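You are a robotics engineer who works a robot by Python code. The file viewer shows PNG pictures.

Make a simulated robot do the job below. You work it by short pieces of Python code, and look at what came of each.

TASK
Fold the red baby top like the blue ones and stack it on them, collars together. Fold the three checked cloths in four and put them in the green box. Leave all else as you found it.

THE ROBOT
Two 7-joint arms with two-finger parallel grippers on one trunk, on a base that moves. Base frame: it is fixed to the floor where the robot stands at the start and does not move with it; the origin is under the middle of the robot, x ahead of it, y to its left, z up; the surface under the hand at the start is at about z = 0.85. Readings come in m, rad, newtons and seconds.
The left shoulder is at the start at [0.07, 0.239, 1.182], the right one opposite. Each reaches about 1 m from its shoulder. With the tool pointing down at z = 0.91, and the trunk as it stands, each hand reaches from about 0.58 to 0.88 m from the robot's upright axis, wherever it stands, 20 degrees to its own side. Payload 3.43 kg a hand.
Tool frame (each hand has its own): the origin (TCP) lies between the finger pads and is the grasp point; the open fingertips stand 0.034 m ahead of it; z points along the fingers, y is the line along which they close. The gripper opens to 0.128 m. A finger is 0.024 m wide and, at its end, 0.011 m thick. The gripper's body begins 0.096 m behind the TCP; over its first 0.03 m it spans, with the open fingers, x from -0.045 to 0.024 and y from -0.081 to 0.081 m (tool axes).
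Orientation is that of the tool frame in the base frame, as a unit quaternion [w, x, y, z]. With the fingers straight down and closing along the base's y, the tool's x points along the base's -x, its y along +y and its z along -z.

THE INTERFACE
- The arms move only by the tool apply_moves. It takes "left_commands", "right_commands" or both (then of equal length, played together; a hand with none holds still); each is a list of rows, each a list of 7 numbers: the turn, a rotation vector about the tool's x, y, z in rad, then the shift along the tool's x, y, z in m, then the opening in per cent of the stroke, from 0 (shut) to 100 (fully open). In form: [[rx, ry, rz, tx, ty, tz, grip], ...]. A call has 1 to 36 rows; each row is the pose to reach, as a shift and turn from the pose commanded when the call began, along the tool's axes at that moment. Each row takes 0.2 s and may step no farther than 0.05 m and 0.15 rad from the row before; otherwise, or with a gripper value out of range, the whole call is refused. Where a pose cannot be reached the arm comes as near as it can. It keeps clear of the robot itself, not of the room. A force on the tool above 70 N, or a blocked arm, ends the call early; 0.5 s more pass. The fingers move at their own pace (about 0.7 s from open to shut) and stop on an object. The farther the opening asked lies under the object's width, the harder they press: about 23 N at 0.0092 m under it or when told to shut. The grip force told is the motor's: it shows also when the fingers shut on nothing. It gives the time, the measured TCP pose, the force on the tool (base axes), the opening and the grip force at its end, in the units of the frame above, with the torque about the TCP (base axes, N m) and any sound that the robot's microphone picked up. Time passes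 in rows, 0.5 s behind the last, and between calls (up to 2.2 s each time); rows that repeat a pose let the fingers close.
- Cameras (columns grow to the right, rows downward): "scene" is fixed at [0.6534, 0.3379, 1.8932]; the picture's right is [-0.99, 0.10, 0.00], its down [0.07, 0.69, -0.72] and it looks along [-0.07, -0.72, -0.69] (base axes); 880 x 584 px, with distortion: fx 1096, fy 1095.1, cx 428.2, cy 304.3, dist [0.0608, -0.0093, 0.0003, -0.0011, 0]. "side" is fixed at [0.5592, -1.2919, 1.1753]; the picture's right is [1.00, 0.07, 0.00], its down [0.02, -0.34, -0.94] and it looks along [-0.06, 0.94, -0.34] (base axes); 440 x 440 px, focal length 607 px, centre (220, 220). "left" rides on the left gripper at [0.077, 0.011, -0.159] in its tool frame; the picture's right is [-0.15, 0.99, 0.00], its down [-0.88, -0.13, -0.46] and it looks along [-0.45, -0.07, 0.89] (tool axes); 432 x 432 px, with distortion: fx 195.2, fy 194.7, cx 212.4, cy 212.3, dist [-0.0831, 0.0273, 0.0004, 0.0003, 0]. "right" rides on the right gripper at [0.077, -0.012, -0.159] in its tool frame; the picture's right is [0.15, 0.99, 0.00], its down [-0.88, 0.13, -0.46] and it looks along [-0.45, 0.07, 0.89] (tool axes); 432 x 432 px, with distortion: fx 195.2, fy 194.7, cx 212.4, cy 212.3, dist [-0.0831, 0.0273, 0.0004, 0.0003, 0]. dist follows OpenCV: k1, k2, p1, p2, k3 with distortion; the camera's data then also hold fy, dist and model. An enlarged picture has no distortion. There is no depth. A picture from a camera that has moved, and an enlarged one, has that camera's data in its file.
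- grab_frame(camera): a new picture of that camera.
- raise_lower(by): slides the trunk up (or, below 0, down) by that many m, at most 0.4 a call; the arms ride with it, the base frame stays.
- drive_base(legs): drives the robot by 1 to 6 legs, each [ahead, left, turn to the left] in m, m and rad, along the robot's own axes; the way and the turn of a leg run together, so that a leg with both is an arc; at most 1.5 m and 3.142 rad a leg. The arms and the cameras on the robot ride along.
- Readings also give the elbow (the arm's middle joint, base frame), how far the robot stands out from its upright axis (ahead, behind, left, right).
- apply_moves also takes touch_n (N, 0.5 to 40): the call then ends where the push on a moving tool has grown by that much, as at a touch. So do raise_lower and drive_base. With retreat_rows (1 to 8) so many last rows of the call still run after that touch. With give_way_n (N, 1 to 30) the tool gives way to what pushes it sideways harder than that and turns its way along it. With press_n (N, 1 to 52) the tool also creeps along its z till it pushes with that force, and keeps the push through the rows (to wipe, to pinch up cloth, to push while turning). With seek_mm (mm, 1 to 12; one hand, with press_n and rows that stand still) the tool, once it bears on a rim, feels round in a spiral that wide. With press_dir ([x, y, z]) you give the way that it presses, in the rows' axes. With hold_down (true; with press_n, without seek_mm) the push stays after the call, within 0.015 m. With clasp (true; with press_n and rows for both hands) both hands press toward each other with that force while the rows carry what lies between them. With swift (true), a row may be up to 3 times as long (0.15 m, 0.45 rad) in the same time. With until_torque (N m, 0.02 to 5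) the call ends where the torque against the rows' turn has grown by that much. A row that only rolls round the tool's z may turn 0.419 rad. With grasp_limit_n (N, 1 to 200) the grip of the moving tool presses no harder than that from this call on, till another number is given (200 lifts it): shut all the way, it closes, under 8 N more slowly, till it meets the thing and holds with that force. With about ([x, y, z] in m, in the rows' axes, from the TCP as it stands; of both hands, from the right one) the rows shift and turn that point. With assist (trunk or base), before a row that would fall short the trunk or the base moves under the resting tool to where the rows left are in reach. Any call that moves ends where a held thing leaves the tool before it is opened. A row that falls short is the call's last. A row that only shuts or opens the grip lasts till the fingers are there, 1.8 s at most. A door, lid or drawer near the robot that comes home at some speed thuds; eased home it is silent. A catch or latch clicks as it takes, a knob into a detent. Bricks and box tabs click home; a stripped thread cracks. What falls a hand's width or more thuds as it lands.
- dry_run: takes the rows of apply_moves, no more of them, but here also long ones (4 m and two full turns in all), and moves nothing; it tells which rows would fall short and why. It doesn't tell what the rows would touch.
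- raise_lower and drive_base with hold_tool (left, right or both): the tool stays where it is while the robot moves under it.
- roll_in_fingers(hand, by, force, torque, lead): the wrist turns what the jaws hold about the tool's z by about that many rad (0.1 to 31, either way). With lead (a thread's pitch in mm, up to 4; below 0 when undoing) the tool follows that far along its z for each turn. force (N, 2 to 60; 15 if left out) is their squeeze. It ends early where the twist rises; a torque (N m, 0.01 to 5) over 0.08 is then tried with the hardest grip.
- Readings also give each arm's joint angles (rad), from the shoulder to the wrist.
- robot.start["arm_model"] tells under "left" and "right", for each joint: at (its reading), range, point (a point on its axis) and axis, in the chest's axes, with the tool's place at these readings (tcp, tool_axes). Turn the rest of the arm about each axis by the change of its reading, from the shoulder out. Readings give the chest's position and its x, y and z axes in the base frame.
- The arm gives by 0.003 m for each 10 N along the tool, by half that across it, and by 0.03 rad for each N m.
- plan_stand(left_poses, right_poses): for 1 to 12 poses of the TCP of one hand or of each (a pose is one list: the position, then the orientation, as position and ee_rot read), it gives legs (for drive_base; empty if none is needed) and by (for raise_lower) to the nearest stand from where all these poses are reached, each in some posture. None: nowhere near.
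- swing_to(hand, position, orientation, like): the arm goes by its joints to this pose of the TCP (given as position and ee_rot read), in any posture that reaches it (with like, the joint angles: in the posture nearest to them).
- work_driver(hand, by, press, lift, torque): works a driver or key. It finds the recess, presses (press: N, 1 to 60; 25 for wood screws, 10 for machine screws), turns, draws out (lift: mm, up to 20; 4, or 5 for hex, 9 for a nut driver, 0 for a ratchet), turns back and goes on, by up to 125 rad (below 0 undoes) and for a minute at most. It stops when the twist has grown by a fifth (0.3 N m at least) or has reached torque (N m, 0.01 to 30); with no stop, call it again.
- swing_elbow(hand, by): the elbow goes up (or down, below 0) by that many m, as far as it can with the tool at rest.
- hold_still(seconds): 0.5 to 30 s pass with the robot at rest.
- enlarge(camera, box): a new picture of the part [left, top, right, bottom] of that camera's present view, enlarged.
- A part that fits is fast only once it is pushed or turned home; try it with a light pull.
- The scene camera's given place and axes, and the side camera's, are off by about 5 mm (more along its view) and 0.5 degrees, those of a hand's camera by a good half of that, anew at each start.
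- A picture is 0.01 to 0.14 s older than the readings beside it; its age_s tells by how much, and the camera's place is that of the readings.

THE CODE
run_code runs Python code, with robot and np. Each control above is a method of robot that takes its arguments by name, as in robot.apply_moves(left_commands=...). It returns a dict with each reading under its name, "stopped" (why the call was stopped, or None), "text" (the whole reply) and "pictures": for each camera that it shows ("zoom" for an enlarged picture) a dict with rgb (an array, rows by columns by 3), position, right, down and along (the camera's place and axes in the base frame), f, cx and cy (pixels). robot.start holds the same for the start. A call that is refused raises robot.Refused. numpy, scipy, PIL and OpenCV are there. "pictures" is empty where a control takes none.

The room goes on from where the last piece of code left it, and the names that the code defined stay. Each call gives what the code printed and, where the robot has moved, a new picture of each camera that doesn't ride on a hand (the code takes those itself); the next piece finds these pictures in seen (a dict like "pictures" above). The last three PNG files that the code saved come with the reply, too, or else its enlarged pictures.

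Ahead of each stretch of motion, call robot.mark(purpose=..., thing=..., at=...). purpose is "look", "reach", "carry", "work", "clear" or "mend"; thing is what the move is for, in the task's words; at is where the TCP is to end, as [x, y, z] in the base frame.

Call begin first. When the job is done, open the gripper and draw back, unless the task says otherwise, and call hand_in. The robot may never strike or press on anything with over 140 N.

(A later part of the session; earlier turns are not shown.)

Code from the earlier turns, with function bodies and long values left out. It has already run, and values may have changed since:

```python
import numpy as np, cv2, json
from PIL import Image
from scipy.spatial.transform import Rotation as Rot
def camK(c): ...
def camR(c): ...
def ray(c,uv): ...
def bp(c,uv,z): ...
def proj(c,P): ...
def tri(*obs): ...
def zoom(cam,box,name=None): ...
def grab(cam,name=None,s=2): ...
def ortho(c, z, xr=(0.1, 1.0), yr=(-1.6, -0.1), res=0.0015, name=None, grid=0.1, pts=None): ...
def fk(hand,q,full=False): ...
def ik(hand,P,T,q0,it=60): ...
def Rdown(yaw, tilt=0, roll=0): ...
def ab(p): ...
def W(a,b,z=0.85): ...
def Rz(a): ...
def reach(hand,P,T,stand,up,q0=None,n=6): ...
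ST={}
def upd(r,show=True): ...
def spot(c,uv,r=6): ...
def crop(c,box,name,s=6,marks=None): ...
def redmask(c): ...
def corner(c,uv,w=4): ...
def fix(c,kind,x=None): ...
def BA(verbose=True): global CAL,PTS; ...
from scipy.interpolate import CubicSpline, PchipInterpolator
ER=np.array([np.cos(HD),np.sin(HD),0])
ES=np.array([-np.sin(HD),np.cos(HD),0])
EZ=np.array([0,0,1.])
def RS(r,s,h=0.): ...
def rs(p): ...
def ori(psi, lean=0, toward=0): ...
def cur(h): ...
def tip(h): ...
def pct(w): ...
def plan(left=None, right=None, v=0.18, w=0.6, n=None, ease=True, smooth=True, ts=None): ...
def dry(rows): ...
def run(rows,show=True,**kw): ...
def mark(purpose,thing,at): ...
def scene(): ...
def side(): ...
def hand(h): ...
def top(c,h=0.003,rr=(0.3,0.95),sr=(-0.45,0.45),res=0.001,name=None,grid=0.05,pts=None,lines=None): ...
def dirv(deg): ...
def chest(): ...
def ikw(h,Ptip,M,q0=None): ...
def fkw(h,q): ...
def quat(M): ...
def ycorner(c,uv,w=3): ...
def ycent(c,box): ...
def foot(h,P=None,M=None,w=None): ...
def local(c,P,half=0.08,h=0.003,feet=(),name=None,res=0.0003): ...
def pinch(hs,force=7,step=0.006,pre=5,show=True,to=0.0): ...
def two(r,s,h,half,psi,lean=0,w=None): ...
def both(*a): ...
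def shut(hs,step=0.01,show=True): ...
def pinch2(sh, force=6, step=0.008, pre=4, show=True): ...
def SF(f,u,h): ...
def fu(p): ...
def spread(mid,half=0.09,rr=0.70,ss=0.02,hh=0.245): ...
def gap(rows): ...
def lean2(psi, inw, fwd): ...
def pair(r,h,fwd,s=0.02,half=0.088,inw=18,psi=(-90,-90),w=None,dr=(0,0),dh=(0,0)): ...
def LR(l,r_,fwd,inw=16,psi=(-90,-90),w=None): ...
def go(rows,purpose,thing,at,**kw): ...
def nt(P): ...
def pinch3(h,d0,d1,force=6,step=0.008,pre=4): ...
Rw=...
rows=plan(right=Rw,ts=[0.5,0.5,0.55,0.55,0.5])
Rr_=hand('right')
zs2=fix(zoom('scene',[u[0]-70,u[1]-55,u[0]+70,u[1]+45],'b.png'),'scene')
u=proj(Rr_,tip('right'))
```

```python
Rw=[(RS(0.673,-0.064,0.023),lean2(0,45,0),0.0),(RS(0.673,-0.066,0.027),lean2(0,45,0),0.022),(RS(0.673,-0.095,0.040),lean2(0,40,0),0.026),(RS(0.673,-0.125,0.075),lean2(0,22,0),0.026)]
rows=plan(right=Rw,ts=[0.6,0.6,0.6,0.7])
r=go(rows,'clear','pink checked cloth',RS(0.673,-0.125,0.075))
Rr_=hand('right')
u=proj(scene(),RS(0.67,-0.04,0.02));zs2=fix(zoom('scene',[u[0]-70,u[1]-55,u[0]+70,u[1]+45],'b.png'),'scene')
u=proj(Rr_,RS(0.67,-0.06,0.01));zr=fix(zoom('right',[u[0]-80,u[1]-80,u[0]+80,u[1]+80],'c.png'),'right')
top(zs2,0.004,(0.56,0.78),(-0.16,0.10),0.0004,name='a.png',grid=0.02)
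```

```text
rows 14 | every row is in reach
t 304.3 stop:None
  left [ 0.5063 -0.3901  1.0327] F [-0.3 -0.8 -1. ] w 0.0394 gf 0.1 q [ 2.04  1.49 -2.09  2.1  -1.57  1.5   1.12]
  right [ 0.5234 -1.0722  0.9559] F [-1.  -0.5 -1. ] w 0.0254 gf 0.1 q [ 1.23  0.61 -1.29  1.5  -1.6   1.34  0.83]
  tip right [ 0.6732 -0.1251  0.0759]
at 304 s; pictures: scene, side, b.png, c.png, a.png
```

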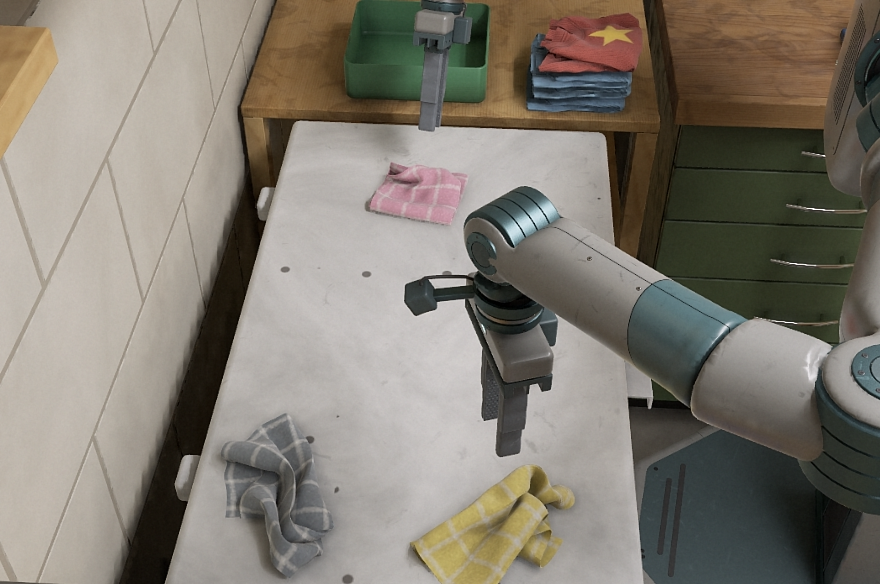

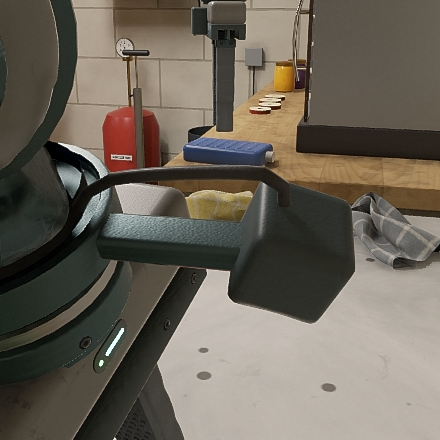

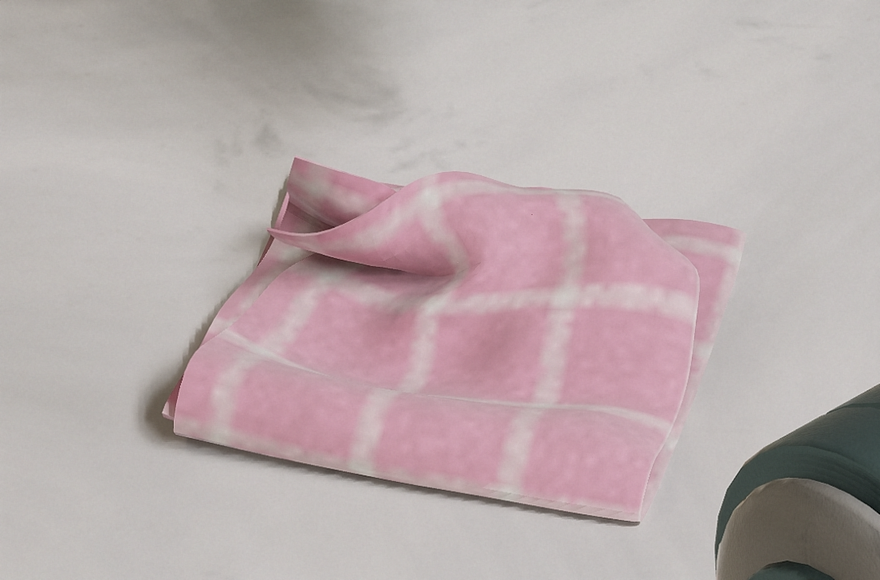

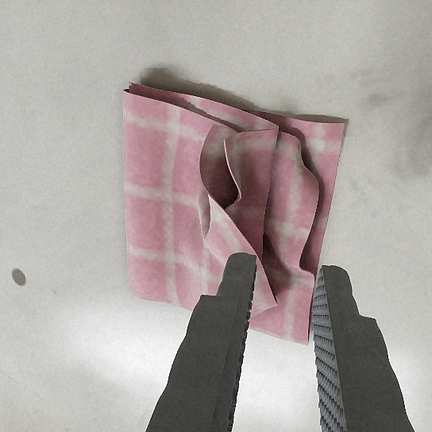

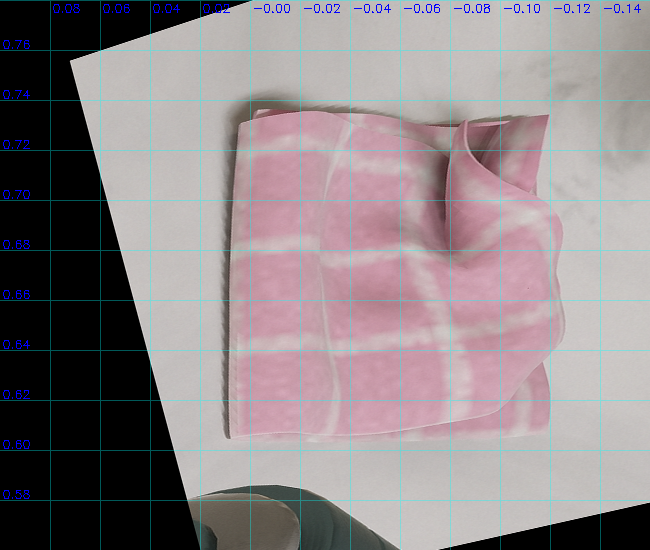

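```python
u=proj(Rr_,RS(0.685,-0.07,0.01));zr=fix(zoom('right',[u[0]-45,u[1]-50,u[0]+45,u[1]+40],'c.png'),'right')
Image.open('c.png').resize((864,864),Image.LANCZOS).save('c.png')
top(Rr_,0.008,(0.58,0.76),(-0.14,0.03),0.00025,name='a.png',grid=0.02)
```

```text
at 304 s; pictures: c.png, a.png
```

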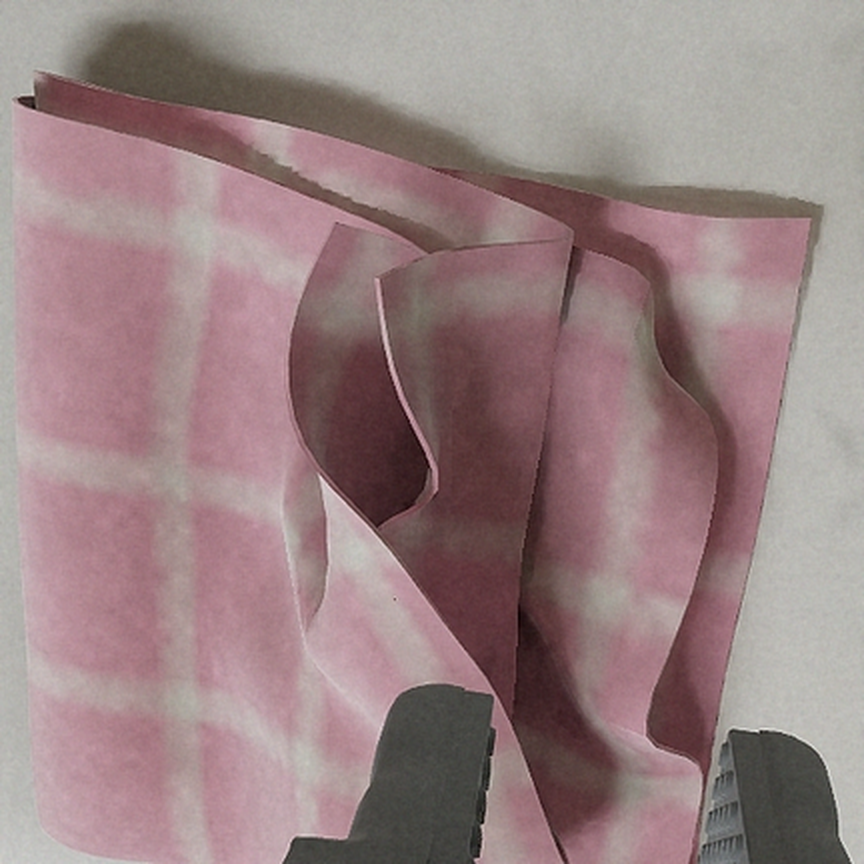

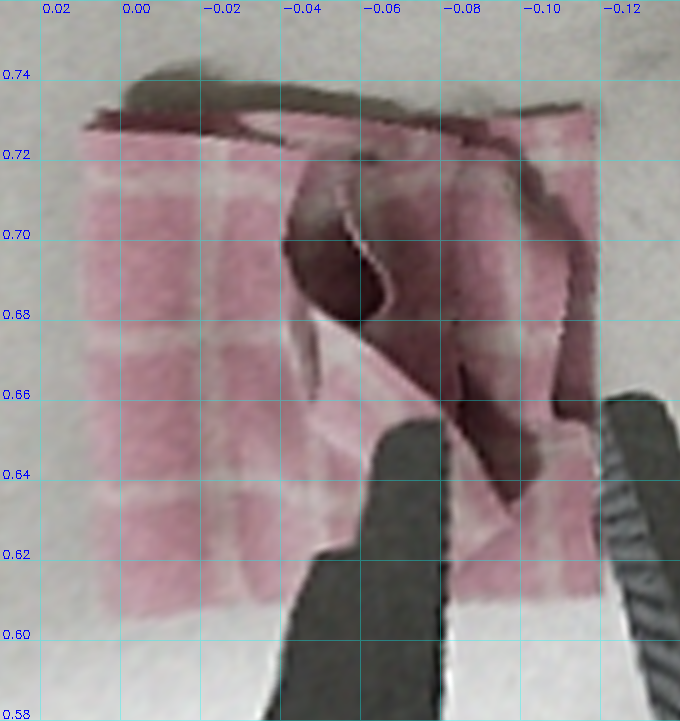

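```python
rows=plan(right=[(RS(0.668,-0.02,0.072),ori(0),0.034),(RS(0.667,-0.001,0.04),ori(0),0.034),(RS(0.667,-0.001,0.016),ori(0),0.034)],ts=[0.9,0.5,0.5])
r=go(rows,'reach','pink checked cloth',RS(0.667,-0.001,0.004))
Rr_=hand('right')
u=proj(scene(),RS(0.67,-0.04,0.02));zs2=fix(zoom('scene',[u[0]-70,u[1]-55,u[0]+70,u[1]+45],'b.png'),'scene')
local(Rr_,RS(0.67,-0.03,0),half=0.09,h=0.008,feet=foot('right'),name='a.png')
```

```text
rows 11 | every row is in reach
t 306.9 stop:None
  left [ 0.5064 -0.39    1.0327] F [ 0.4  0.  -0.6] w 0.0394 gf 0.0 q [ 2.04  1.49 -2.09  2.11 -1.57  1.5   1.13]
  right [ 0.5623 -0.9411  0.8986] F [-0.7 -0.2 -0.3] w 0.0324 gf 0.0 q [ 1.3   0.19 -1.51  1.28 -1.82  1.5   1.09]
  tip right [ 0.6661 -0.0013  0.0161]
at 307 s; pictures: scene, side, b.png, tmp.png, a.png
```

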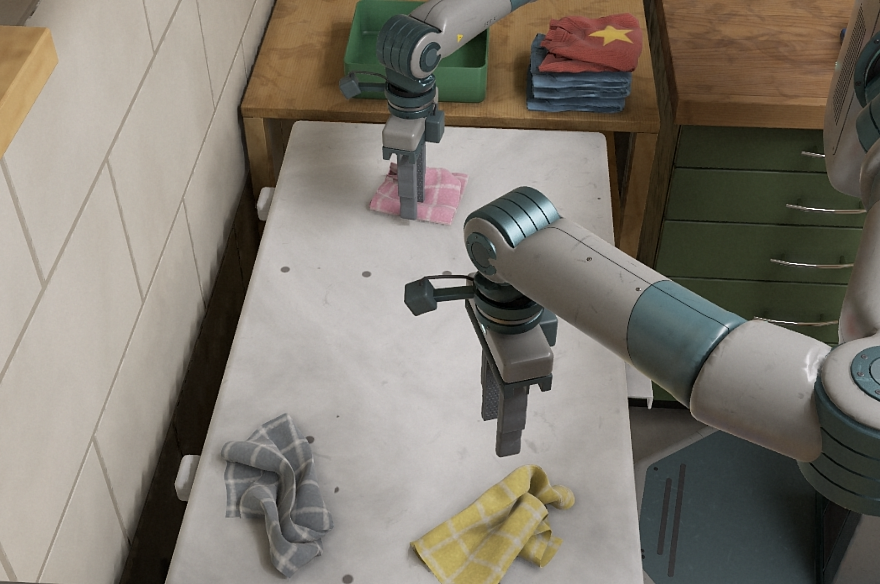

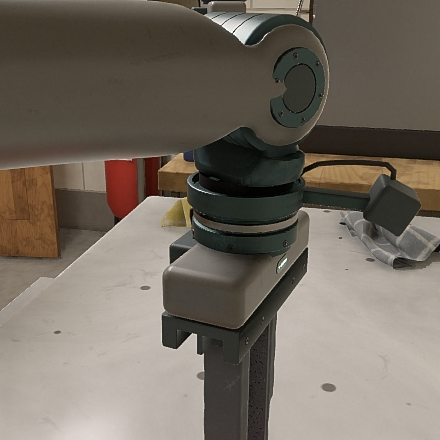

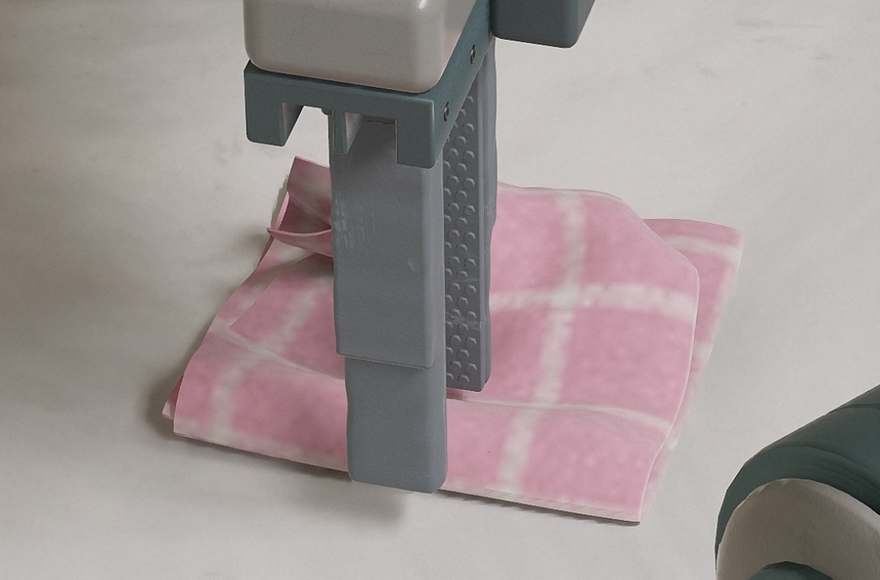

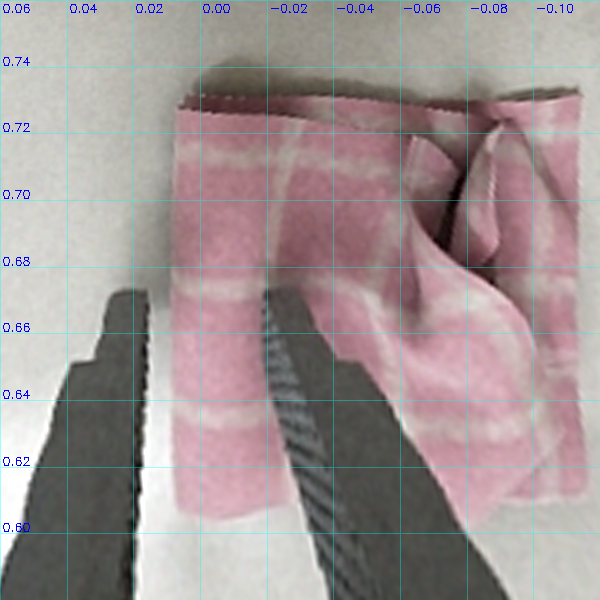

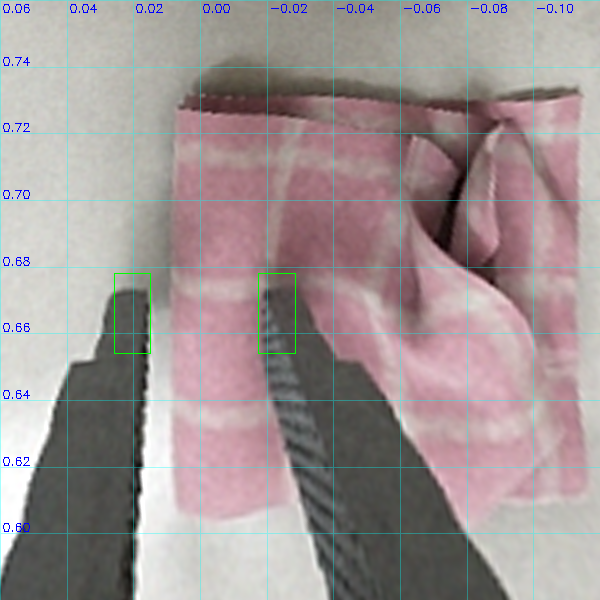

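```python
r=pinch3('right',-0.009*EZ,-0.014*ES,force=5,step=0.007,pre=5)
print(ST['right_gripper_width'])
u=proj(scene(),RS(0.67,-0.04,0.02));zs2=fix(zoom('scene',[u[0]-70,u[1]-55,u[0]+70,u[1]+45],'a.png'),'scene')
if ST['right_gripper_width']>0.0015:
    rows=plan(right=[(RS(0.667,-0.022,0.04),lean2(0,-6,0),None),(RS(0.672,-0.07,0.115),lean2(3,-4,0),None),(RS(0.69,-0.16,0.19),lean2(6,0,2),None)],ts=[0.6,0.7,0.8])
    r=go(rows,'carry','pink checked cloth',RS(0.755,-0.355,0.022))
    u=proj(scene(),RS(0.69,-0.16,0.14));zs2=fix(zoom('scene',[u[0]-70,u[1]-55,u[0]+70,u[1]+55],'b.png'),'scene')
    Rr_=hand('right');Image.fromarray(Rr_['rgb']).resize((864,864),Image.LANCZOS).save('c.png')
```

```text
t 309.2 stop:None
  left [ 0.506  -0.3898  1.0329] F [ 0.2 -0.3 -1. ] w 0.0394 gf 0.0 q [ 2.04  1.49 -2.09  2.11 -1.57  1.5   1.13]
  right [ 0.558  -0.9525  0.8859] F [0.2 1.3 5.7] w 0.0020 gf 10.4 q [ 1.29  0.2  -1.52  1.28 -1.83  1.49  1.08]
  tip right [ 0.6659 -0.0137  0.0034]
0.002
rows 12 | every row is in reach
t 312.0 stop:None
  left [ 0.5062 -0.3901  1.0328] F [ 0.4 -0.2 -0.4] w 0.0394 gf 0.1 q [ 2.04  1.49 -2.09  2.11 -1.57  1.5   1.12]
  right [ 0.5308 -1.1     1.07  ] F [-0.2  0.2  0. ] w 0.0020 gf 10.5 q [ 1.52  0.5  -1.4   1.48 -1.66  1.69  0.86]
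  tip right [ 0.6903 -0.1617  0.1875]
at 313 s; pictures: scene, side, a.png, b.png, c.png
```

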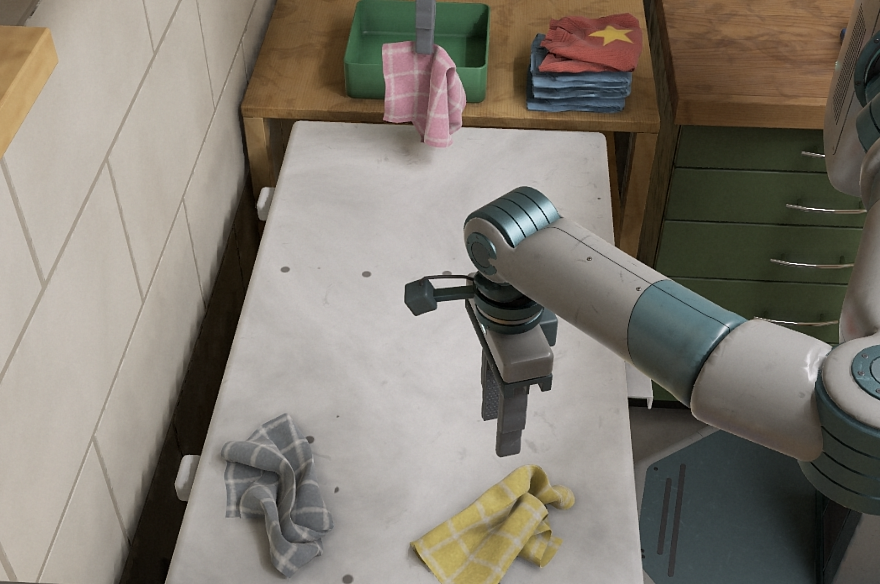

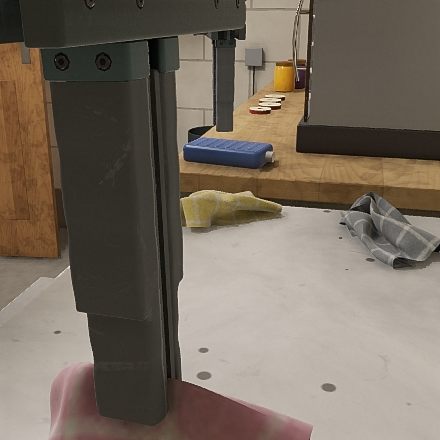

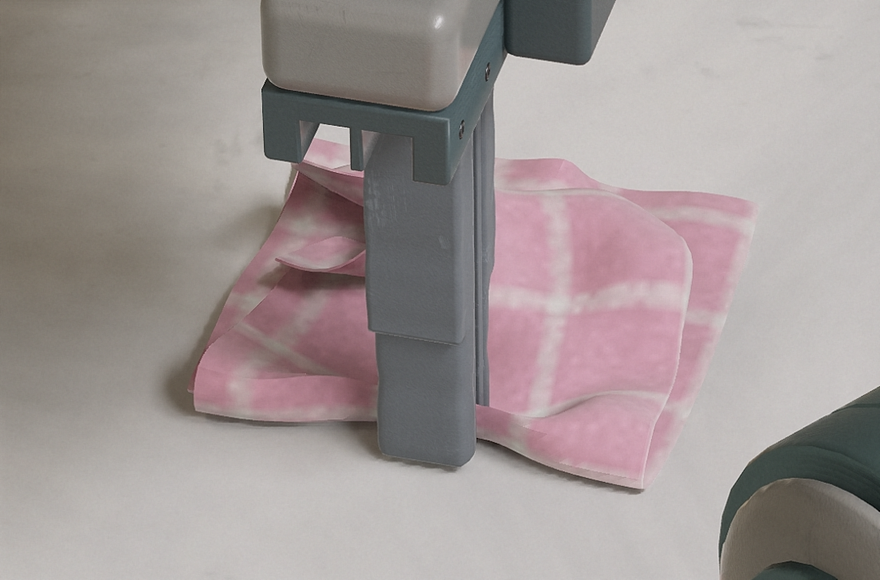

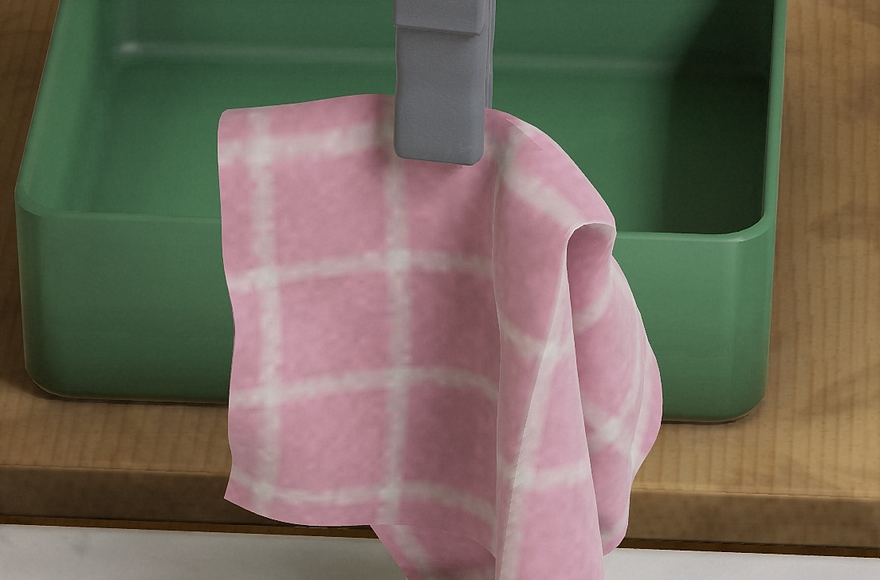

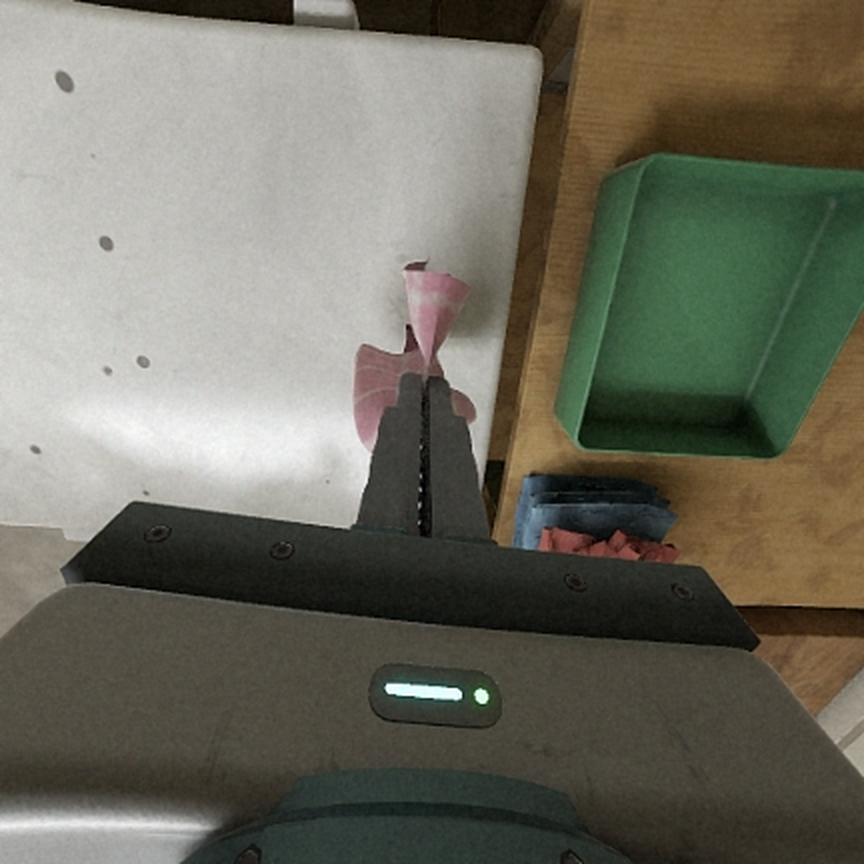

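```python
zs=fix(zoom('scene',[340,30,520,160],'a.png'),'scene')
u=proj(Rr_,tip('right'));zr=fix(zoom('right',[u[0]-55,u[1]-70,u[0]+55,u[1]+50],'c.png'),'right')
L=hand('left');u=proj(L,RS(0.69,-0.16,0.12));print(u)
Image.fromarray(L['rgb']).resize((864,864),Image.LANCZOS).save('b.png')
```

```text
[1739.002   135.0232]
at 316 s; pictures: a.png, c.png, b.png
```

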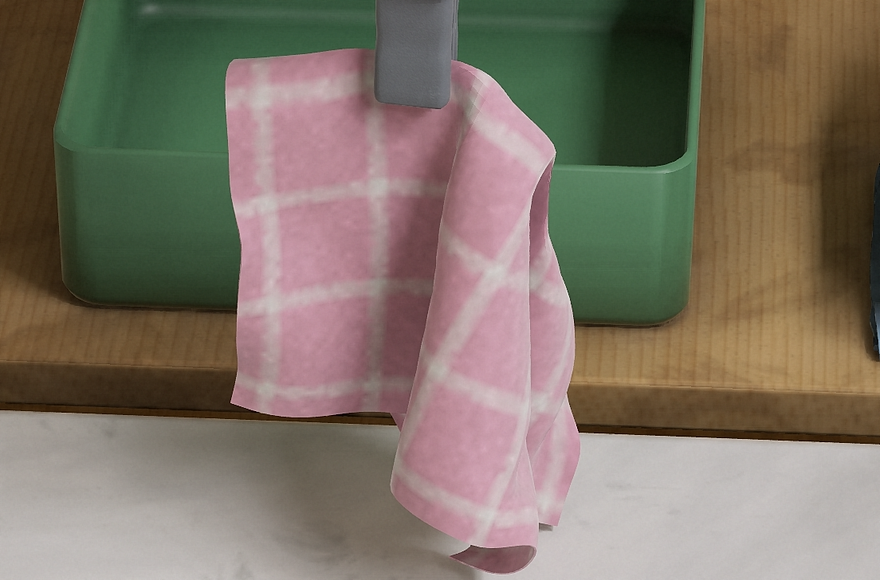

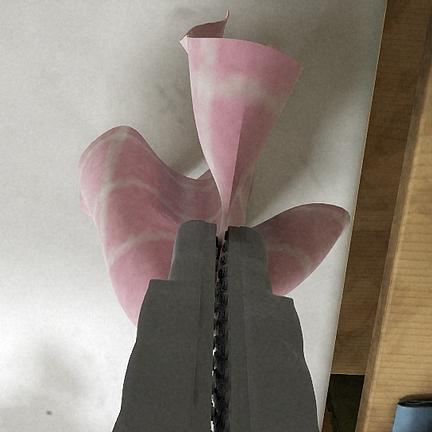

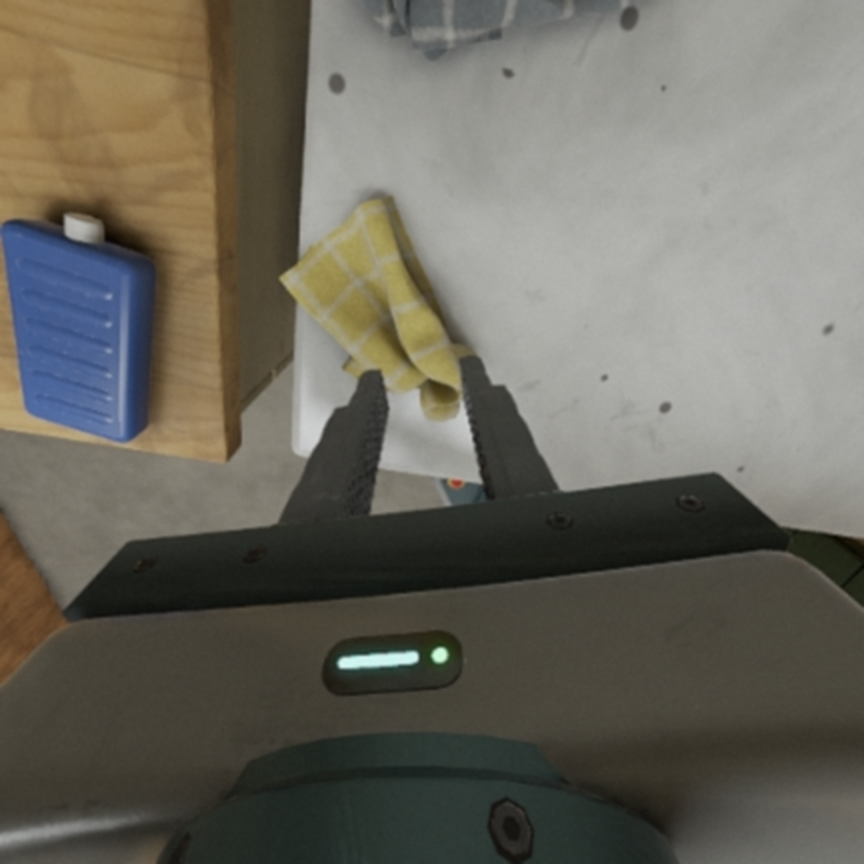

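```python
import scipy.sparse as sp, time
from scipy.optimize import minimize
def hang(pins,X0,n=26,a=0.01,Lg=0.011,ks=30.,ksh=3.,wall=True,floor=None,it=6000):
    idx=np.arange(n*n).reshape(n,n);E=[];L0=[];K=[]
    for di,dj,k in((1,0,ks),(0,1,ks),(1,1,ksh),(1,-1,ksh)):
        for i in range(n-di):
            for j in range(max(0,-dj),n-max(0,dj)): E.append((idx[i,j],idx[i+di,j+dj]));L0.append(a*np.hypot(di,dj));K.append(k)
    E=np.array(E);L0=np.array(L0);K=np.array(K)
    D=sp.csr_matrix((np.r_[np.ones(len(E)),-np.ones(len(E))],(np.r_[np.arange(len(E)),np.arange(len(E))],np.r_[E[:,0],E[:,1]])),shape=(len(E),n*n))
    d1=sp.diags([-1,1],[0,1],shape=(n-1,n));d2=sp.diags([1,-2,1],[0,1,2],shape=(n-2,n));I=sp.eye(n)
    Q=(sp.kron(d2,I).T@sp.kron(d2,I)+sp.kron(I,d2).T@sp.kron(I,d2)+2*sp.kron(d1,d1).T@sp.kron(d1,d1))*Lg**3/a**2
    sg=np.repeat(np.sign(np.arange(n)-(n-1)/2),n);free=np.setdiff1d(np.arange(n*n),pins);m=a*a
    import scipy.sparse.linalg as sl
    Hs=(Q+D.T@sp.diags(K)@D+sp.eye(n*n)*0.02).tocsc()[free][:,free];lu=sl.splu(Hs.tocsc())
    X=X0.copy();V=np.zeros_like(X)
    for t in range(it):
        Y=X+0.97*V
        d=D@Y;l=np.linalg.norm(d,axis=1);G=D.T@((K*(l-L0)/l)[:,None]*d)+Q@Y;G[:,2]+=m
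        if wall: G[:,1]+=sg*np.minimum(0,sg*Y[:,1]-0.0005)*0.02
        if floor is not None: G[:,2]+=np.minimum(0,Y[:,2]-floor)*0.02
        Xn=Y.copy();Xn[free]-=lu.solve(G[free]);V=Xn-X;X=Xn
    return X.reshape(n,n,3)
n=26;u_=(np.arange(n)-12.5)*0.01;v_=np.arange(n)*0.01
U,Vv=np.meshgrid(u_,v_,indexing='ij')
def draw(Xs,name):
    im=np.full((600,420*len(Xs),3),255,np.uint8)
    for k,X in enumerate(Xs):
        for (ax,ay,ox,oy) in((0,2,60,30),(1,2,330,30),(0,1,60,480)):
            P=np.stack([ox+420*k+X[...,ax]*1300,oy-X[...,ay]*1300],-1).round().astype(np.int32)
            for i in range(n):
                if i%2==0 or i==n-1: cv2.polylines(im,[np.ascontiguousarray(P[i])],False,(200,0,0) if i<13 else (0,0,200),1);cv2.polylines(im,[np.ascontiguousarray(P[:,i])],False,(0,130,0),1)
    Image.fromarray(im).save(name)
Xs=[];t0=time.time()
for c in(0.05,0.065,0.08):
    X0=np.stack([np.abs(U),np.sign(U)*(0.001+0.03*Vv*np.sin(np.abs(U)*25)**2),-Vv],-1).reshape(-1,3)
    pins=np.where((np.abs(np.abs(U)-c)<0.0121)&(Vv<0.021),1,0).ravel().nonzero()[0];X0[pins,1]=np.sign(X0[pins,1])*0.0007
    X=hang(pins,X0,it=4000);Xs.append(X);print(c,X[[0,12,-1],-1].round(3),X[[0,12,-1],0].round(3),time.time()-t0)
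draw(Xs,'a.png')
```

```text
0.05 [[ 0.077 -0.04  -0.258]
 [ 0.009 -0.005 -0.251]
 [ 0.077  0.04  -0.258]] [[ 0.089  0.007 -0.05 ]
 [ 0.007 -0.005 -0.001]
 [ 0.089 -0.007 -0.05 ]] 0.890186071395874
0.065 [[ 0.124 -0.01  -0.252]
 [ 0.016 -0.005 -0.252]
 [ 0.124  0.01  -0.252]] [[ 0.057 -0.031 -0.024]
 [ 0.007 -0.005 -0.002]
 [ 0.057  0.031 -0.024]] 1.7796308994293213
0.08 [[ 0.14  -0.009 -0.248]
 [ 0.038 -0.005 -0.257]
 [ 0.14   0.009 -0.248]] [[ 0.082 -0.035 -0.012]
 [ 0.007 -0.005 -0.009]
 [ 0.082  0.035 -0.012]] 2.6782381534576416
at 316 s; pictures: a.png
```

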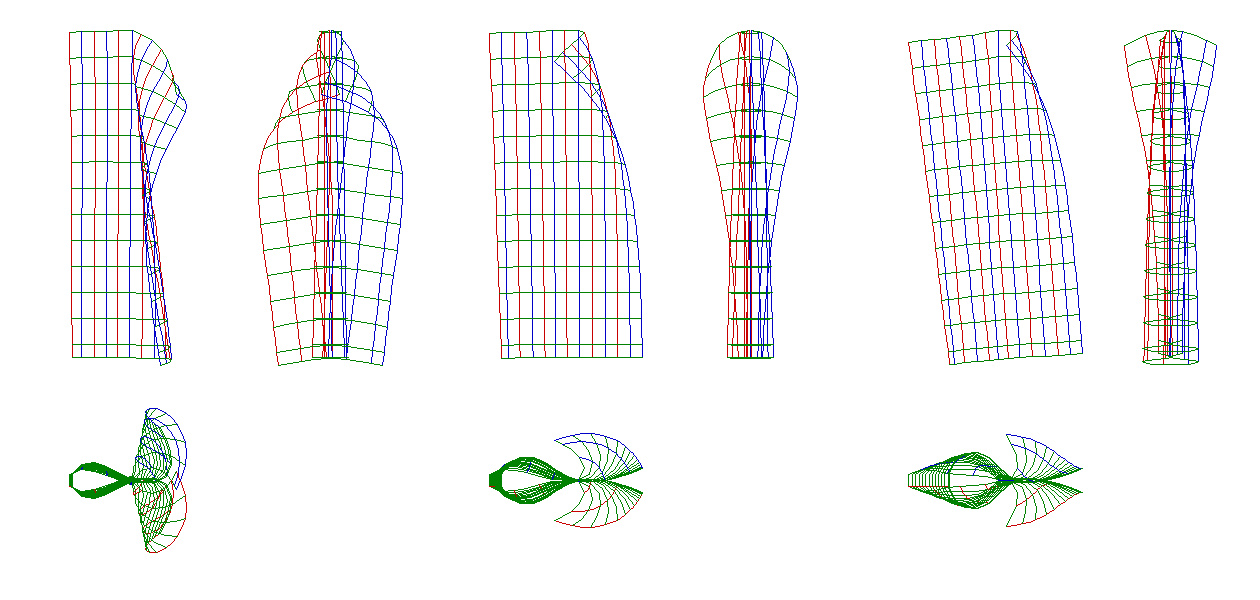

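```python
def simfold(c,path,T,Lg=0.011,n=26,a=0.01,mu=0.45,k=110.,dt=4e-4,snap=(),seed=0,dep=0.021):
    # path(t)-> tip point, R (cols: along edge from fold to corners, normal, up along fingers), held
    idx=np.arange(n*n).reshape(n,n);E=[];L0=[];K=[]
    for di,dj,kk in((1,0,k),(0,1,k),(1,1,k/6),(1,-1,k/6)):
        for i in range(n-di):
            for j in range(max(0,-dj),n-max(0,dj)): E.append((idx[i,j],idx[i+di,j+dj]));L0.append(a*np.hypot(di,dj));K.append(kk)
    E=np.array(E);L0=np.array(L0);K=np.array(K)
    D=sp.csr_matrix((np.r_[np.ones(len(E)),-np.ones(len(E))],(np.r_[np.arange(len(E)),np.arange(len(E))],np.r_[E[:,0],E[:,1]])),shape=(len(E),n*n));DT=D.T.tocsr()
    d1=sp.diags([-1,1],[0,1],shape=(n-1,n));d2=sp.diags([1,-2,1],[0,1,2],shape=(n-2,n));I=sp.eye(n)
    Q=((sp.kron(d2,I).T@sp.kron(d2,I)+sp.kron(I,d2).T@sp.kron(I,d2)+2*sp.kron(d1,d1).T@sp.kron(d1,d1))*9.81*Lg**3/a**2).tocsr()
    rng=np.random.default_rng(seed);m=a*a
    loc=np.stack([np.abs(U)-c,np.sign(U)*(0.001+0.02*Vv*np.sin(np.abs(U)*25)**2)+0.02*Vv*(np.abs(U)-c),0.02-Vv],-1).reshape(-1,3)
    pins=((np.abs(np.abs(U)-c)<0.0121)&(Vv<dep)).ravel().nonzero()[0]
    p,R,_=path(0);X=p+loc@R.T;V=rng.normal(0,0.02,X.shape);out=[];snap=list(snap)
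    fl=np.where(Vv<0.125,0.003,0.0).ravel()
    for s in range(int(T/dt)):
        t=s*dt
        d=D@X;l=np.sqrt((d*d).sum(1));F=-(DT@((K*(l-L0)/l)[:,None]*d))-Q@X;F[:,2]-=m*9.81
        if s%10==0:
            G=X.reshape(n,n,3);Mid=(G[13:]+G[12::-1]);N=np.cross(np.gradient(Mid,axis=1),np.gradient(Mid,axis=0));N/=np.linalg.norm(N,axis=2,keepdims=True)+1e-12
            if s==0: sgn=np.sign((N[5,5]@R[:,1]))
            N*=sgn;p,R,held=path(t)
        G=X.reshape(n,n,3);dd=G[13:]-G[12::-1];gp=(dd*N).sum(2);pen=np.where(np.linalg.norm(dd,axis=2)<0.02,np.clip(0.0015-gp,0,0.004),0)*4
        Fg=F.reshape(n,n,3);Fg[13:]+=pen[...,None]*N;Fg[12::-1]-=pen[...,None]*N
        V=(V+dt*F/m)*(1-6*dt)
        z=X[:,2]+dt*V[:,2]-fl;ct=z<0
        if ct.any():
            j=-z[ct]/dt;V[ct,2]+=j;vt=np.linalg.norm(V[ct,:2],axis=1);V[ct,:2]*=np.maximum(0,1-mu*j/(vt+1e-9))[:,None]
        if held: V[pins]=((p+loc[pins]@R.T)-X[pins])/0.008
        X=X+dt*V
        if snap and t>=snap[0]: out.append(X.reshape(n,n,3).copy());snap.pop(0)
    return out+[X.reshape(n,n,3)]
def mkpath(W,rel):
    W=np.array(W,float);f=PchipInterpolator(W[:,0],W[:,1:])
    def path(t):
        x,y,z,le,ti=f(min(t,W[-1,0]));R=(Rot.from_rotvec([np.radians(le),0,0])*Rot.from_rotvec([0,np.radians(ti),0])).as_matrix()
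        return np.array([x,y,z]),R,t<rel
    return path
def draw(Xs,name,cols=4):
    rowsn=(len(Xs)+cols-1)//cols;im=np.full((470*rowsn,380*cols,3),255,np.uint8)
    for k,X in enumerate(Xs):
        o=np.array([380*(k%cols),470*(k//cols)])
        for (ax,ay,ox,oy) in((0,2,120,280),(1,2,280,280),(0,1,150,380)):
            P=(np.stack([ox+X[...,ax]*1000,oy-X[...,ay]*1000],-1)+o).round().astype(np.int32)
            for i in range(n):
                if i%3==0 or i==n-1: cv2.polylines(im,[np.ascontiguousarray(P[i])],False,(200,0,0) if i<13 else (0,0,200),1);cv2.polylines(im,[np.ascontiguousarray(P[:,i])],False,(0,130,0),1)
    Image.fromarray(im).save(name)
Xs=[];t0=time.time()
for c in(0.08,0.10):
    W=[(0,0,-0.07,0.255,0,0),(0.8,0,-0.07,0.255,0,0),(1.3,0,-0.04,0.22,0,0),(1.9,0,0.025,0.165,0,0),(2.5,0,0.068,0.115,0,0),(3.0,0,0.04,0.085,15,0),(3.5,0,-0.005,0.05,25,0),(4.0,0,-0.03,0.016,28,0)]
    o=simfold(c,mkpath(W,4.2),4.9,snap=(0.8,2.5,4.1));Xs+=o;X=o[-1];print(c,X[[0,-1,0,-1,12,12],[0,0,-1,-1,0,-1]].round(3).tolist(),time.time()-t0)
draw(Xs,'a.png')
```

```text
0.08 [[0.031, -0.036, 0.003], [0.038, -0.017, 0.008], [0.041, -0.082, 0.0], [0.066, -0.049, 0.0], [-0.01, -0.028, 0.003], [-0.058, -0.09, -0.0]] 2.1887900829315186
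0.1 [[0.021, -0.054, 0.003], [0.029, -0.054, 0.004], [0.045, -0.08, 0.0], [0.072, -0.065, 0.0], [-0.065, -0.048, 0.016], [-0.052, -0.095, 0.011]] 4.403364658355713
at 316 s; pictures: a.png
```

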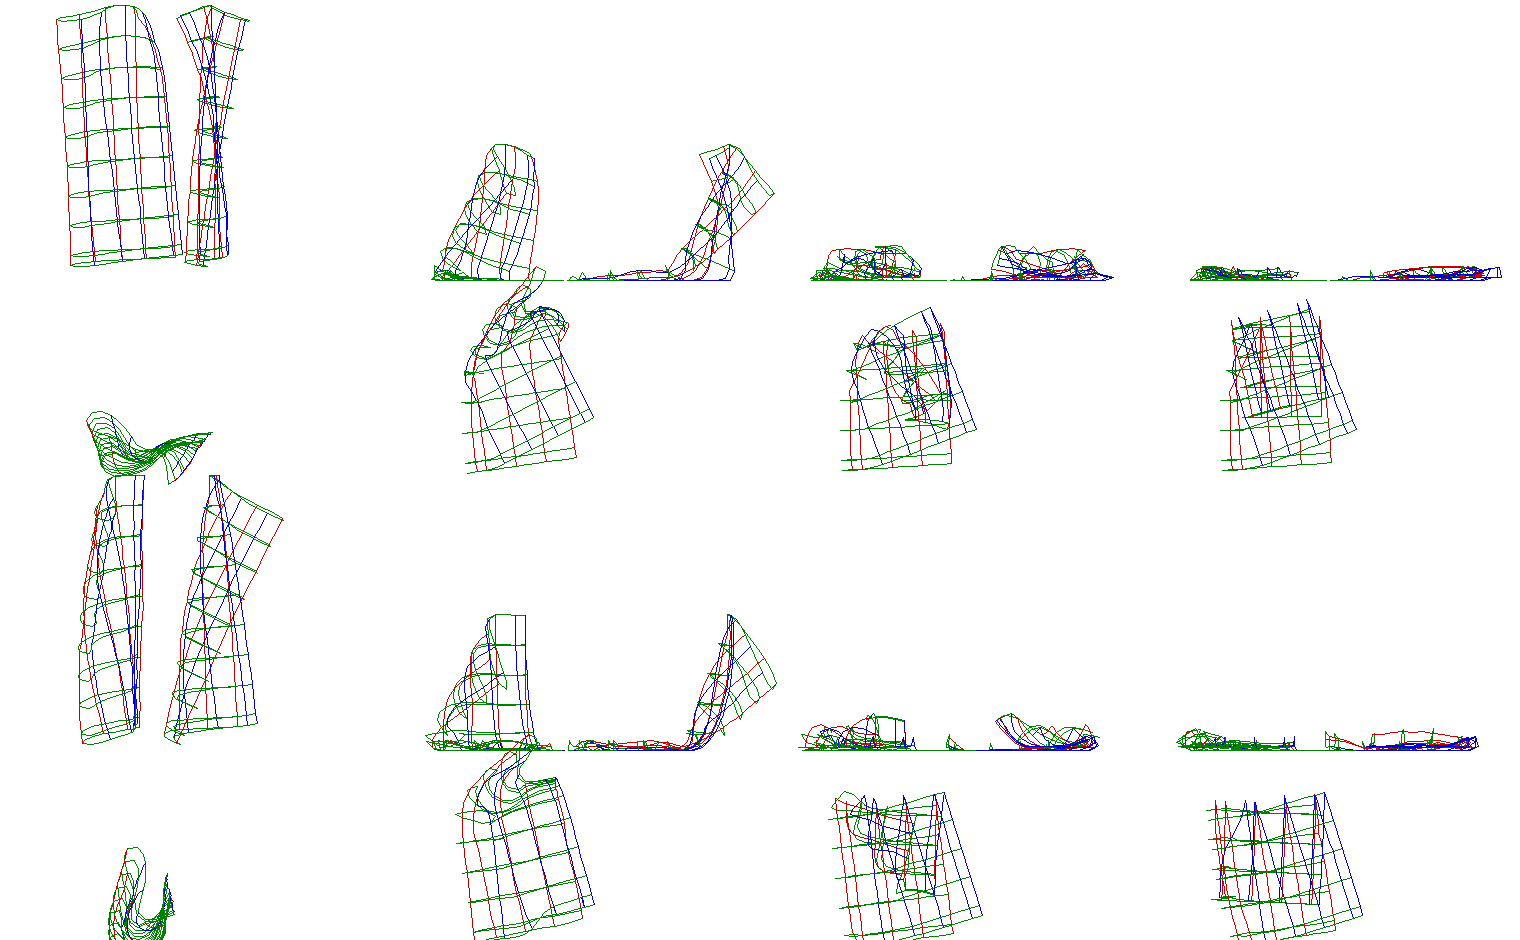

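```python
def lev(hd,p=0,roll=0): return ori(hd,90-p,hd)@Rot.from_rotvec([0,0,np.radians(roll)]).as_matrix()
Rw=[(RS(0.66,-0.08,0.31),ori(55,4,0),None),(RS(0.63,0.0,0.38),ori(110,0,0),None)]
Lw=[(RS(0.52,0.36,0.22),ori(-25,40,-55),0.035),(RS(0.58,0.15,0.28),lev(-70,4),0.03)]
rows=plan(left=Lw,right=Rw,ts=[2.0,2.0]);d=dry(rows);print(d['text'][-600:])
```

```text
rows 22 | every row is in reach
every row is in reach
at 318 s; pictures: scene, side
```

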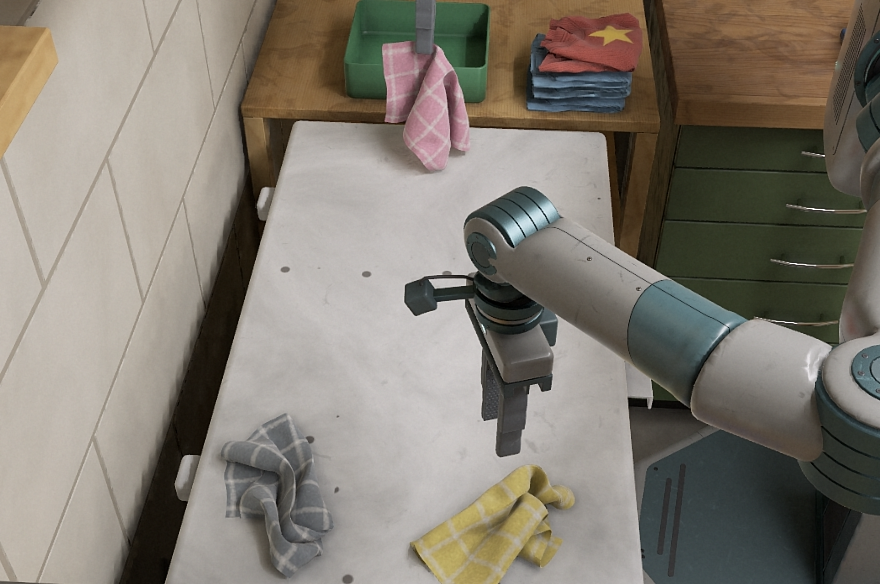

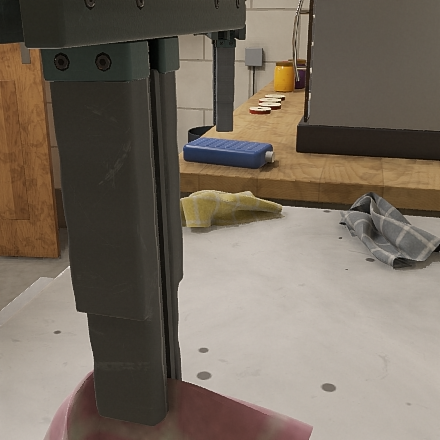

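```python
mark('mend','pink checked cloth',Lw[-1][0]);r=run(rows);print('elbow',rs(np.array(ST['left_elbow'])))
L=hand('left');Rr_=hand('right');sc=scene();sd=side()
im=np.hstack([L['rgb'],Rr_['rgb']]);Image.fromarray(im).resize((1728,864),Image.LANCZOS).save('b.png')
```

```text
t 323.1 stop:None
  left [ 0.5312 -0.7348  1.1308] F [-2.6  0.1  4.4] w 0.0304 gf 0.0 q [ 1.16  1.21 -1.43  2.04 -0.04  0.39 -1.81]
  right [ 0.5274 -0.9274  1.2626] F [-0.7 -0.2 -0.2] w 0.0020 gf 10.3 q [ 1.9   0.2  -1.49  1.35 -1.28  1.78 -0.73]
  tip left [0.5802 0.1511 0.2799]
  tip right [0.6289 0.0001 0.3801]
elbow [0.2373 0.6271 0.3615]
at 324 s; pictures: scene, side, b.png
```

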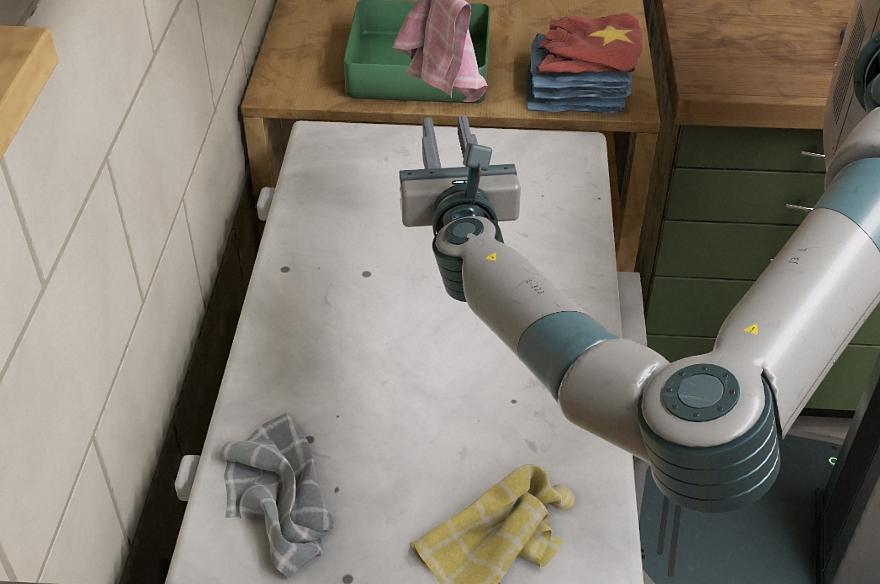

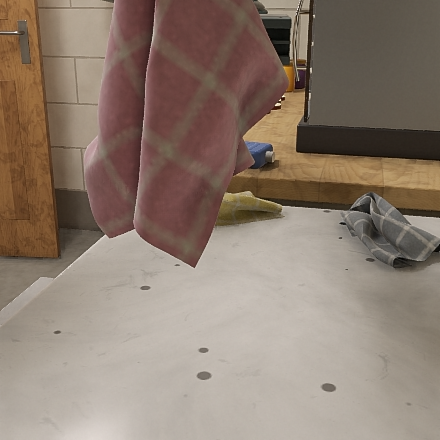

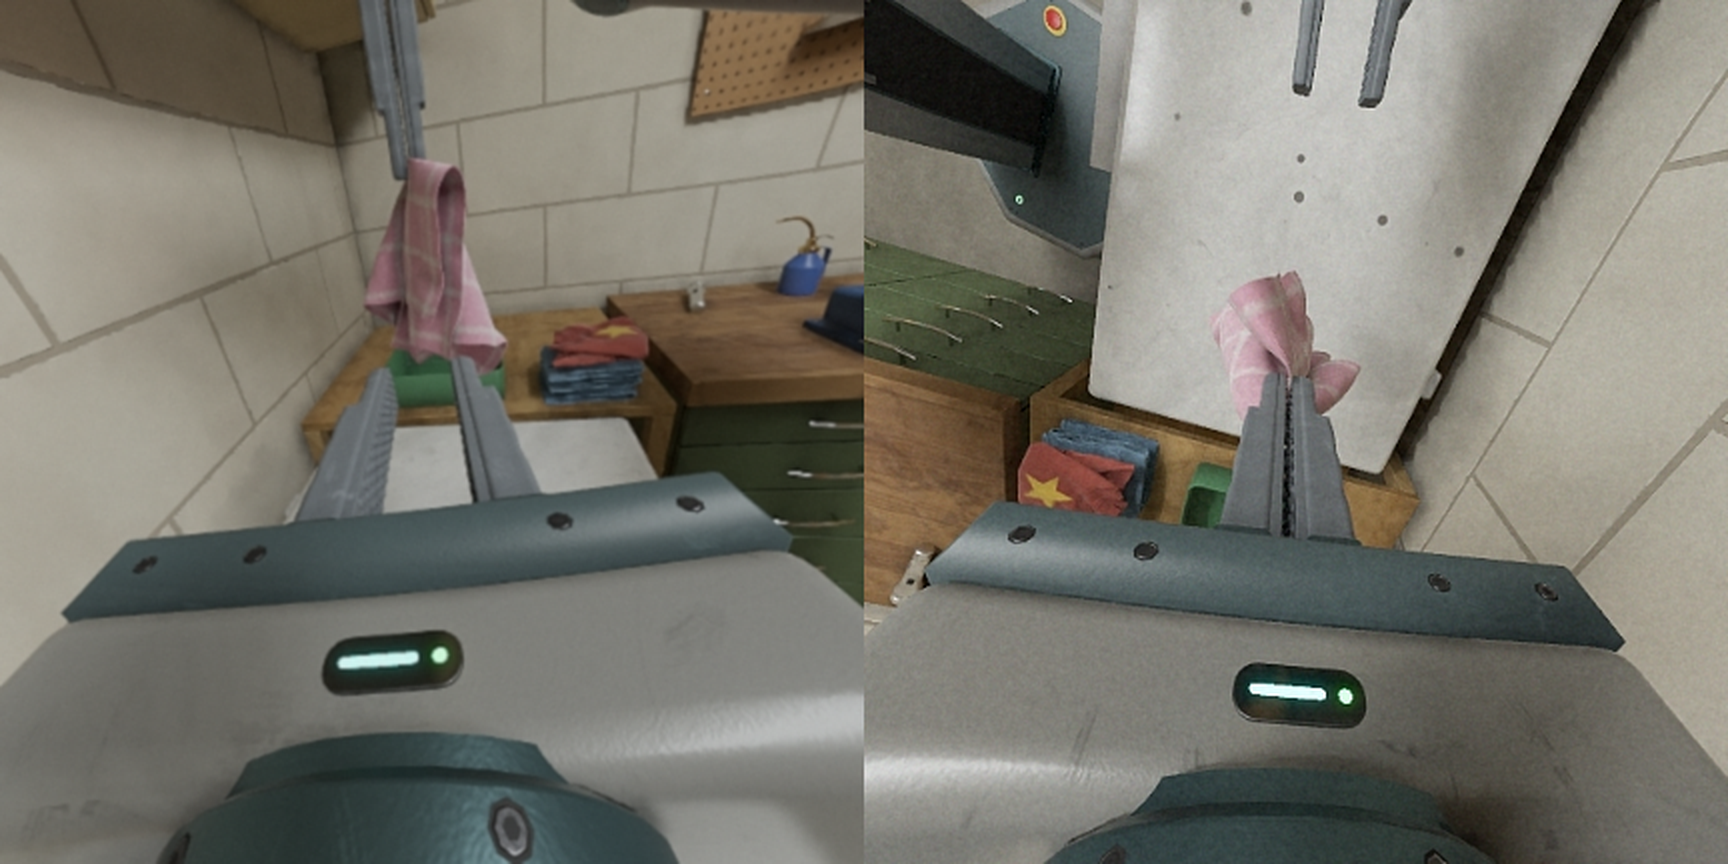

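```python
zl=fix(zoom('left',[160,70,280,190],'a.png'),'left');Image.open('a.png').resize((864,864),Image.LANCZOS).save('a.png')
zs=fix(zoom('scene',[360,0,520,110],'b.png'),'scene')
zr=fix(zoom('right',[160,120,260,220],'c.png'),'right');Image.open('c.png').resize((864,864),Image.LANCZOS).save('c.png')
```

```text
at 324 s; pictures: a.png, b.png, c.png
```

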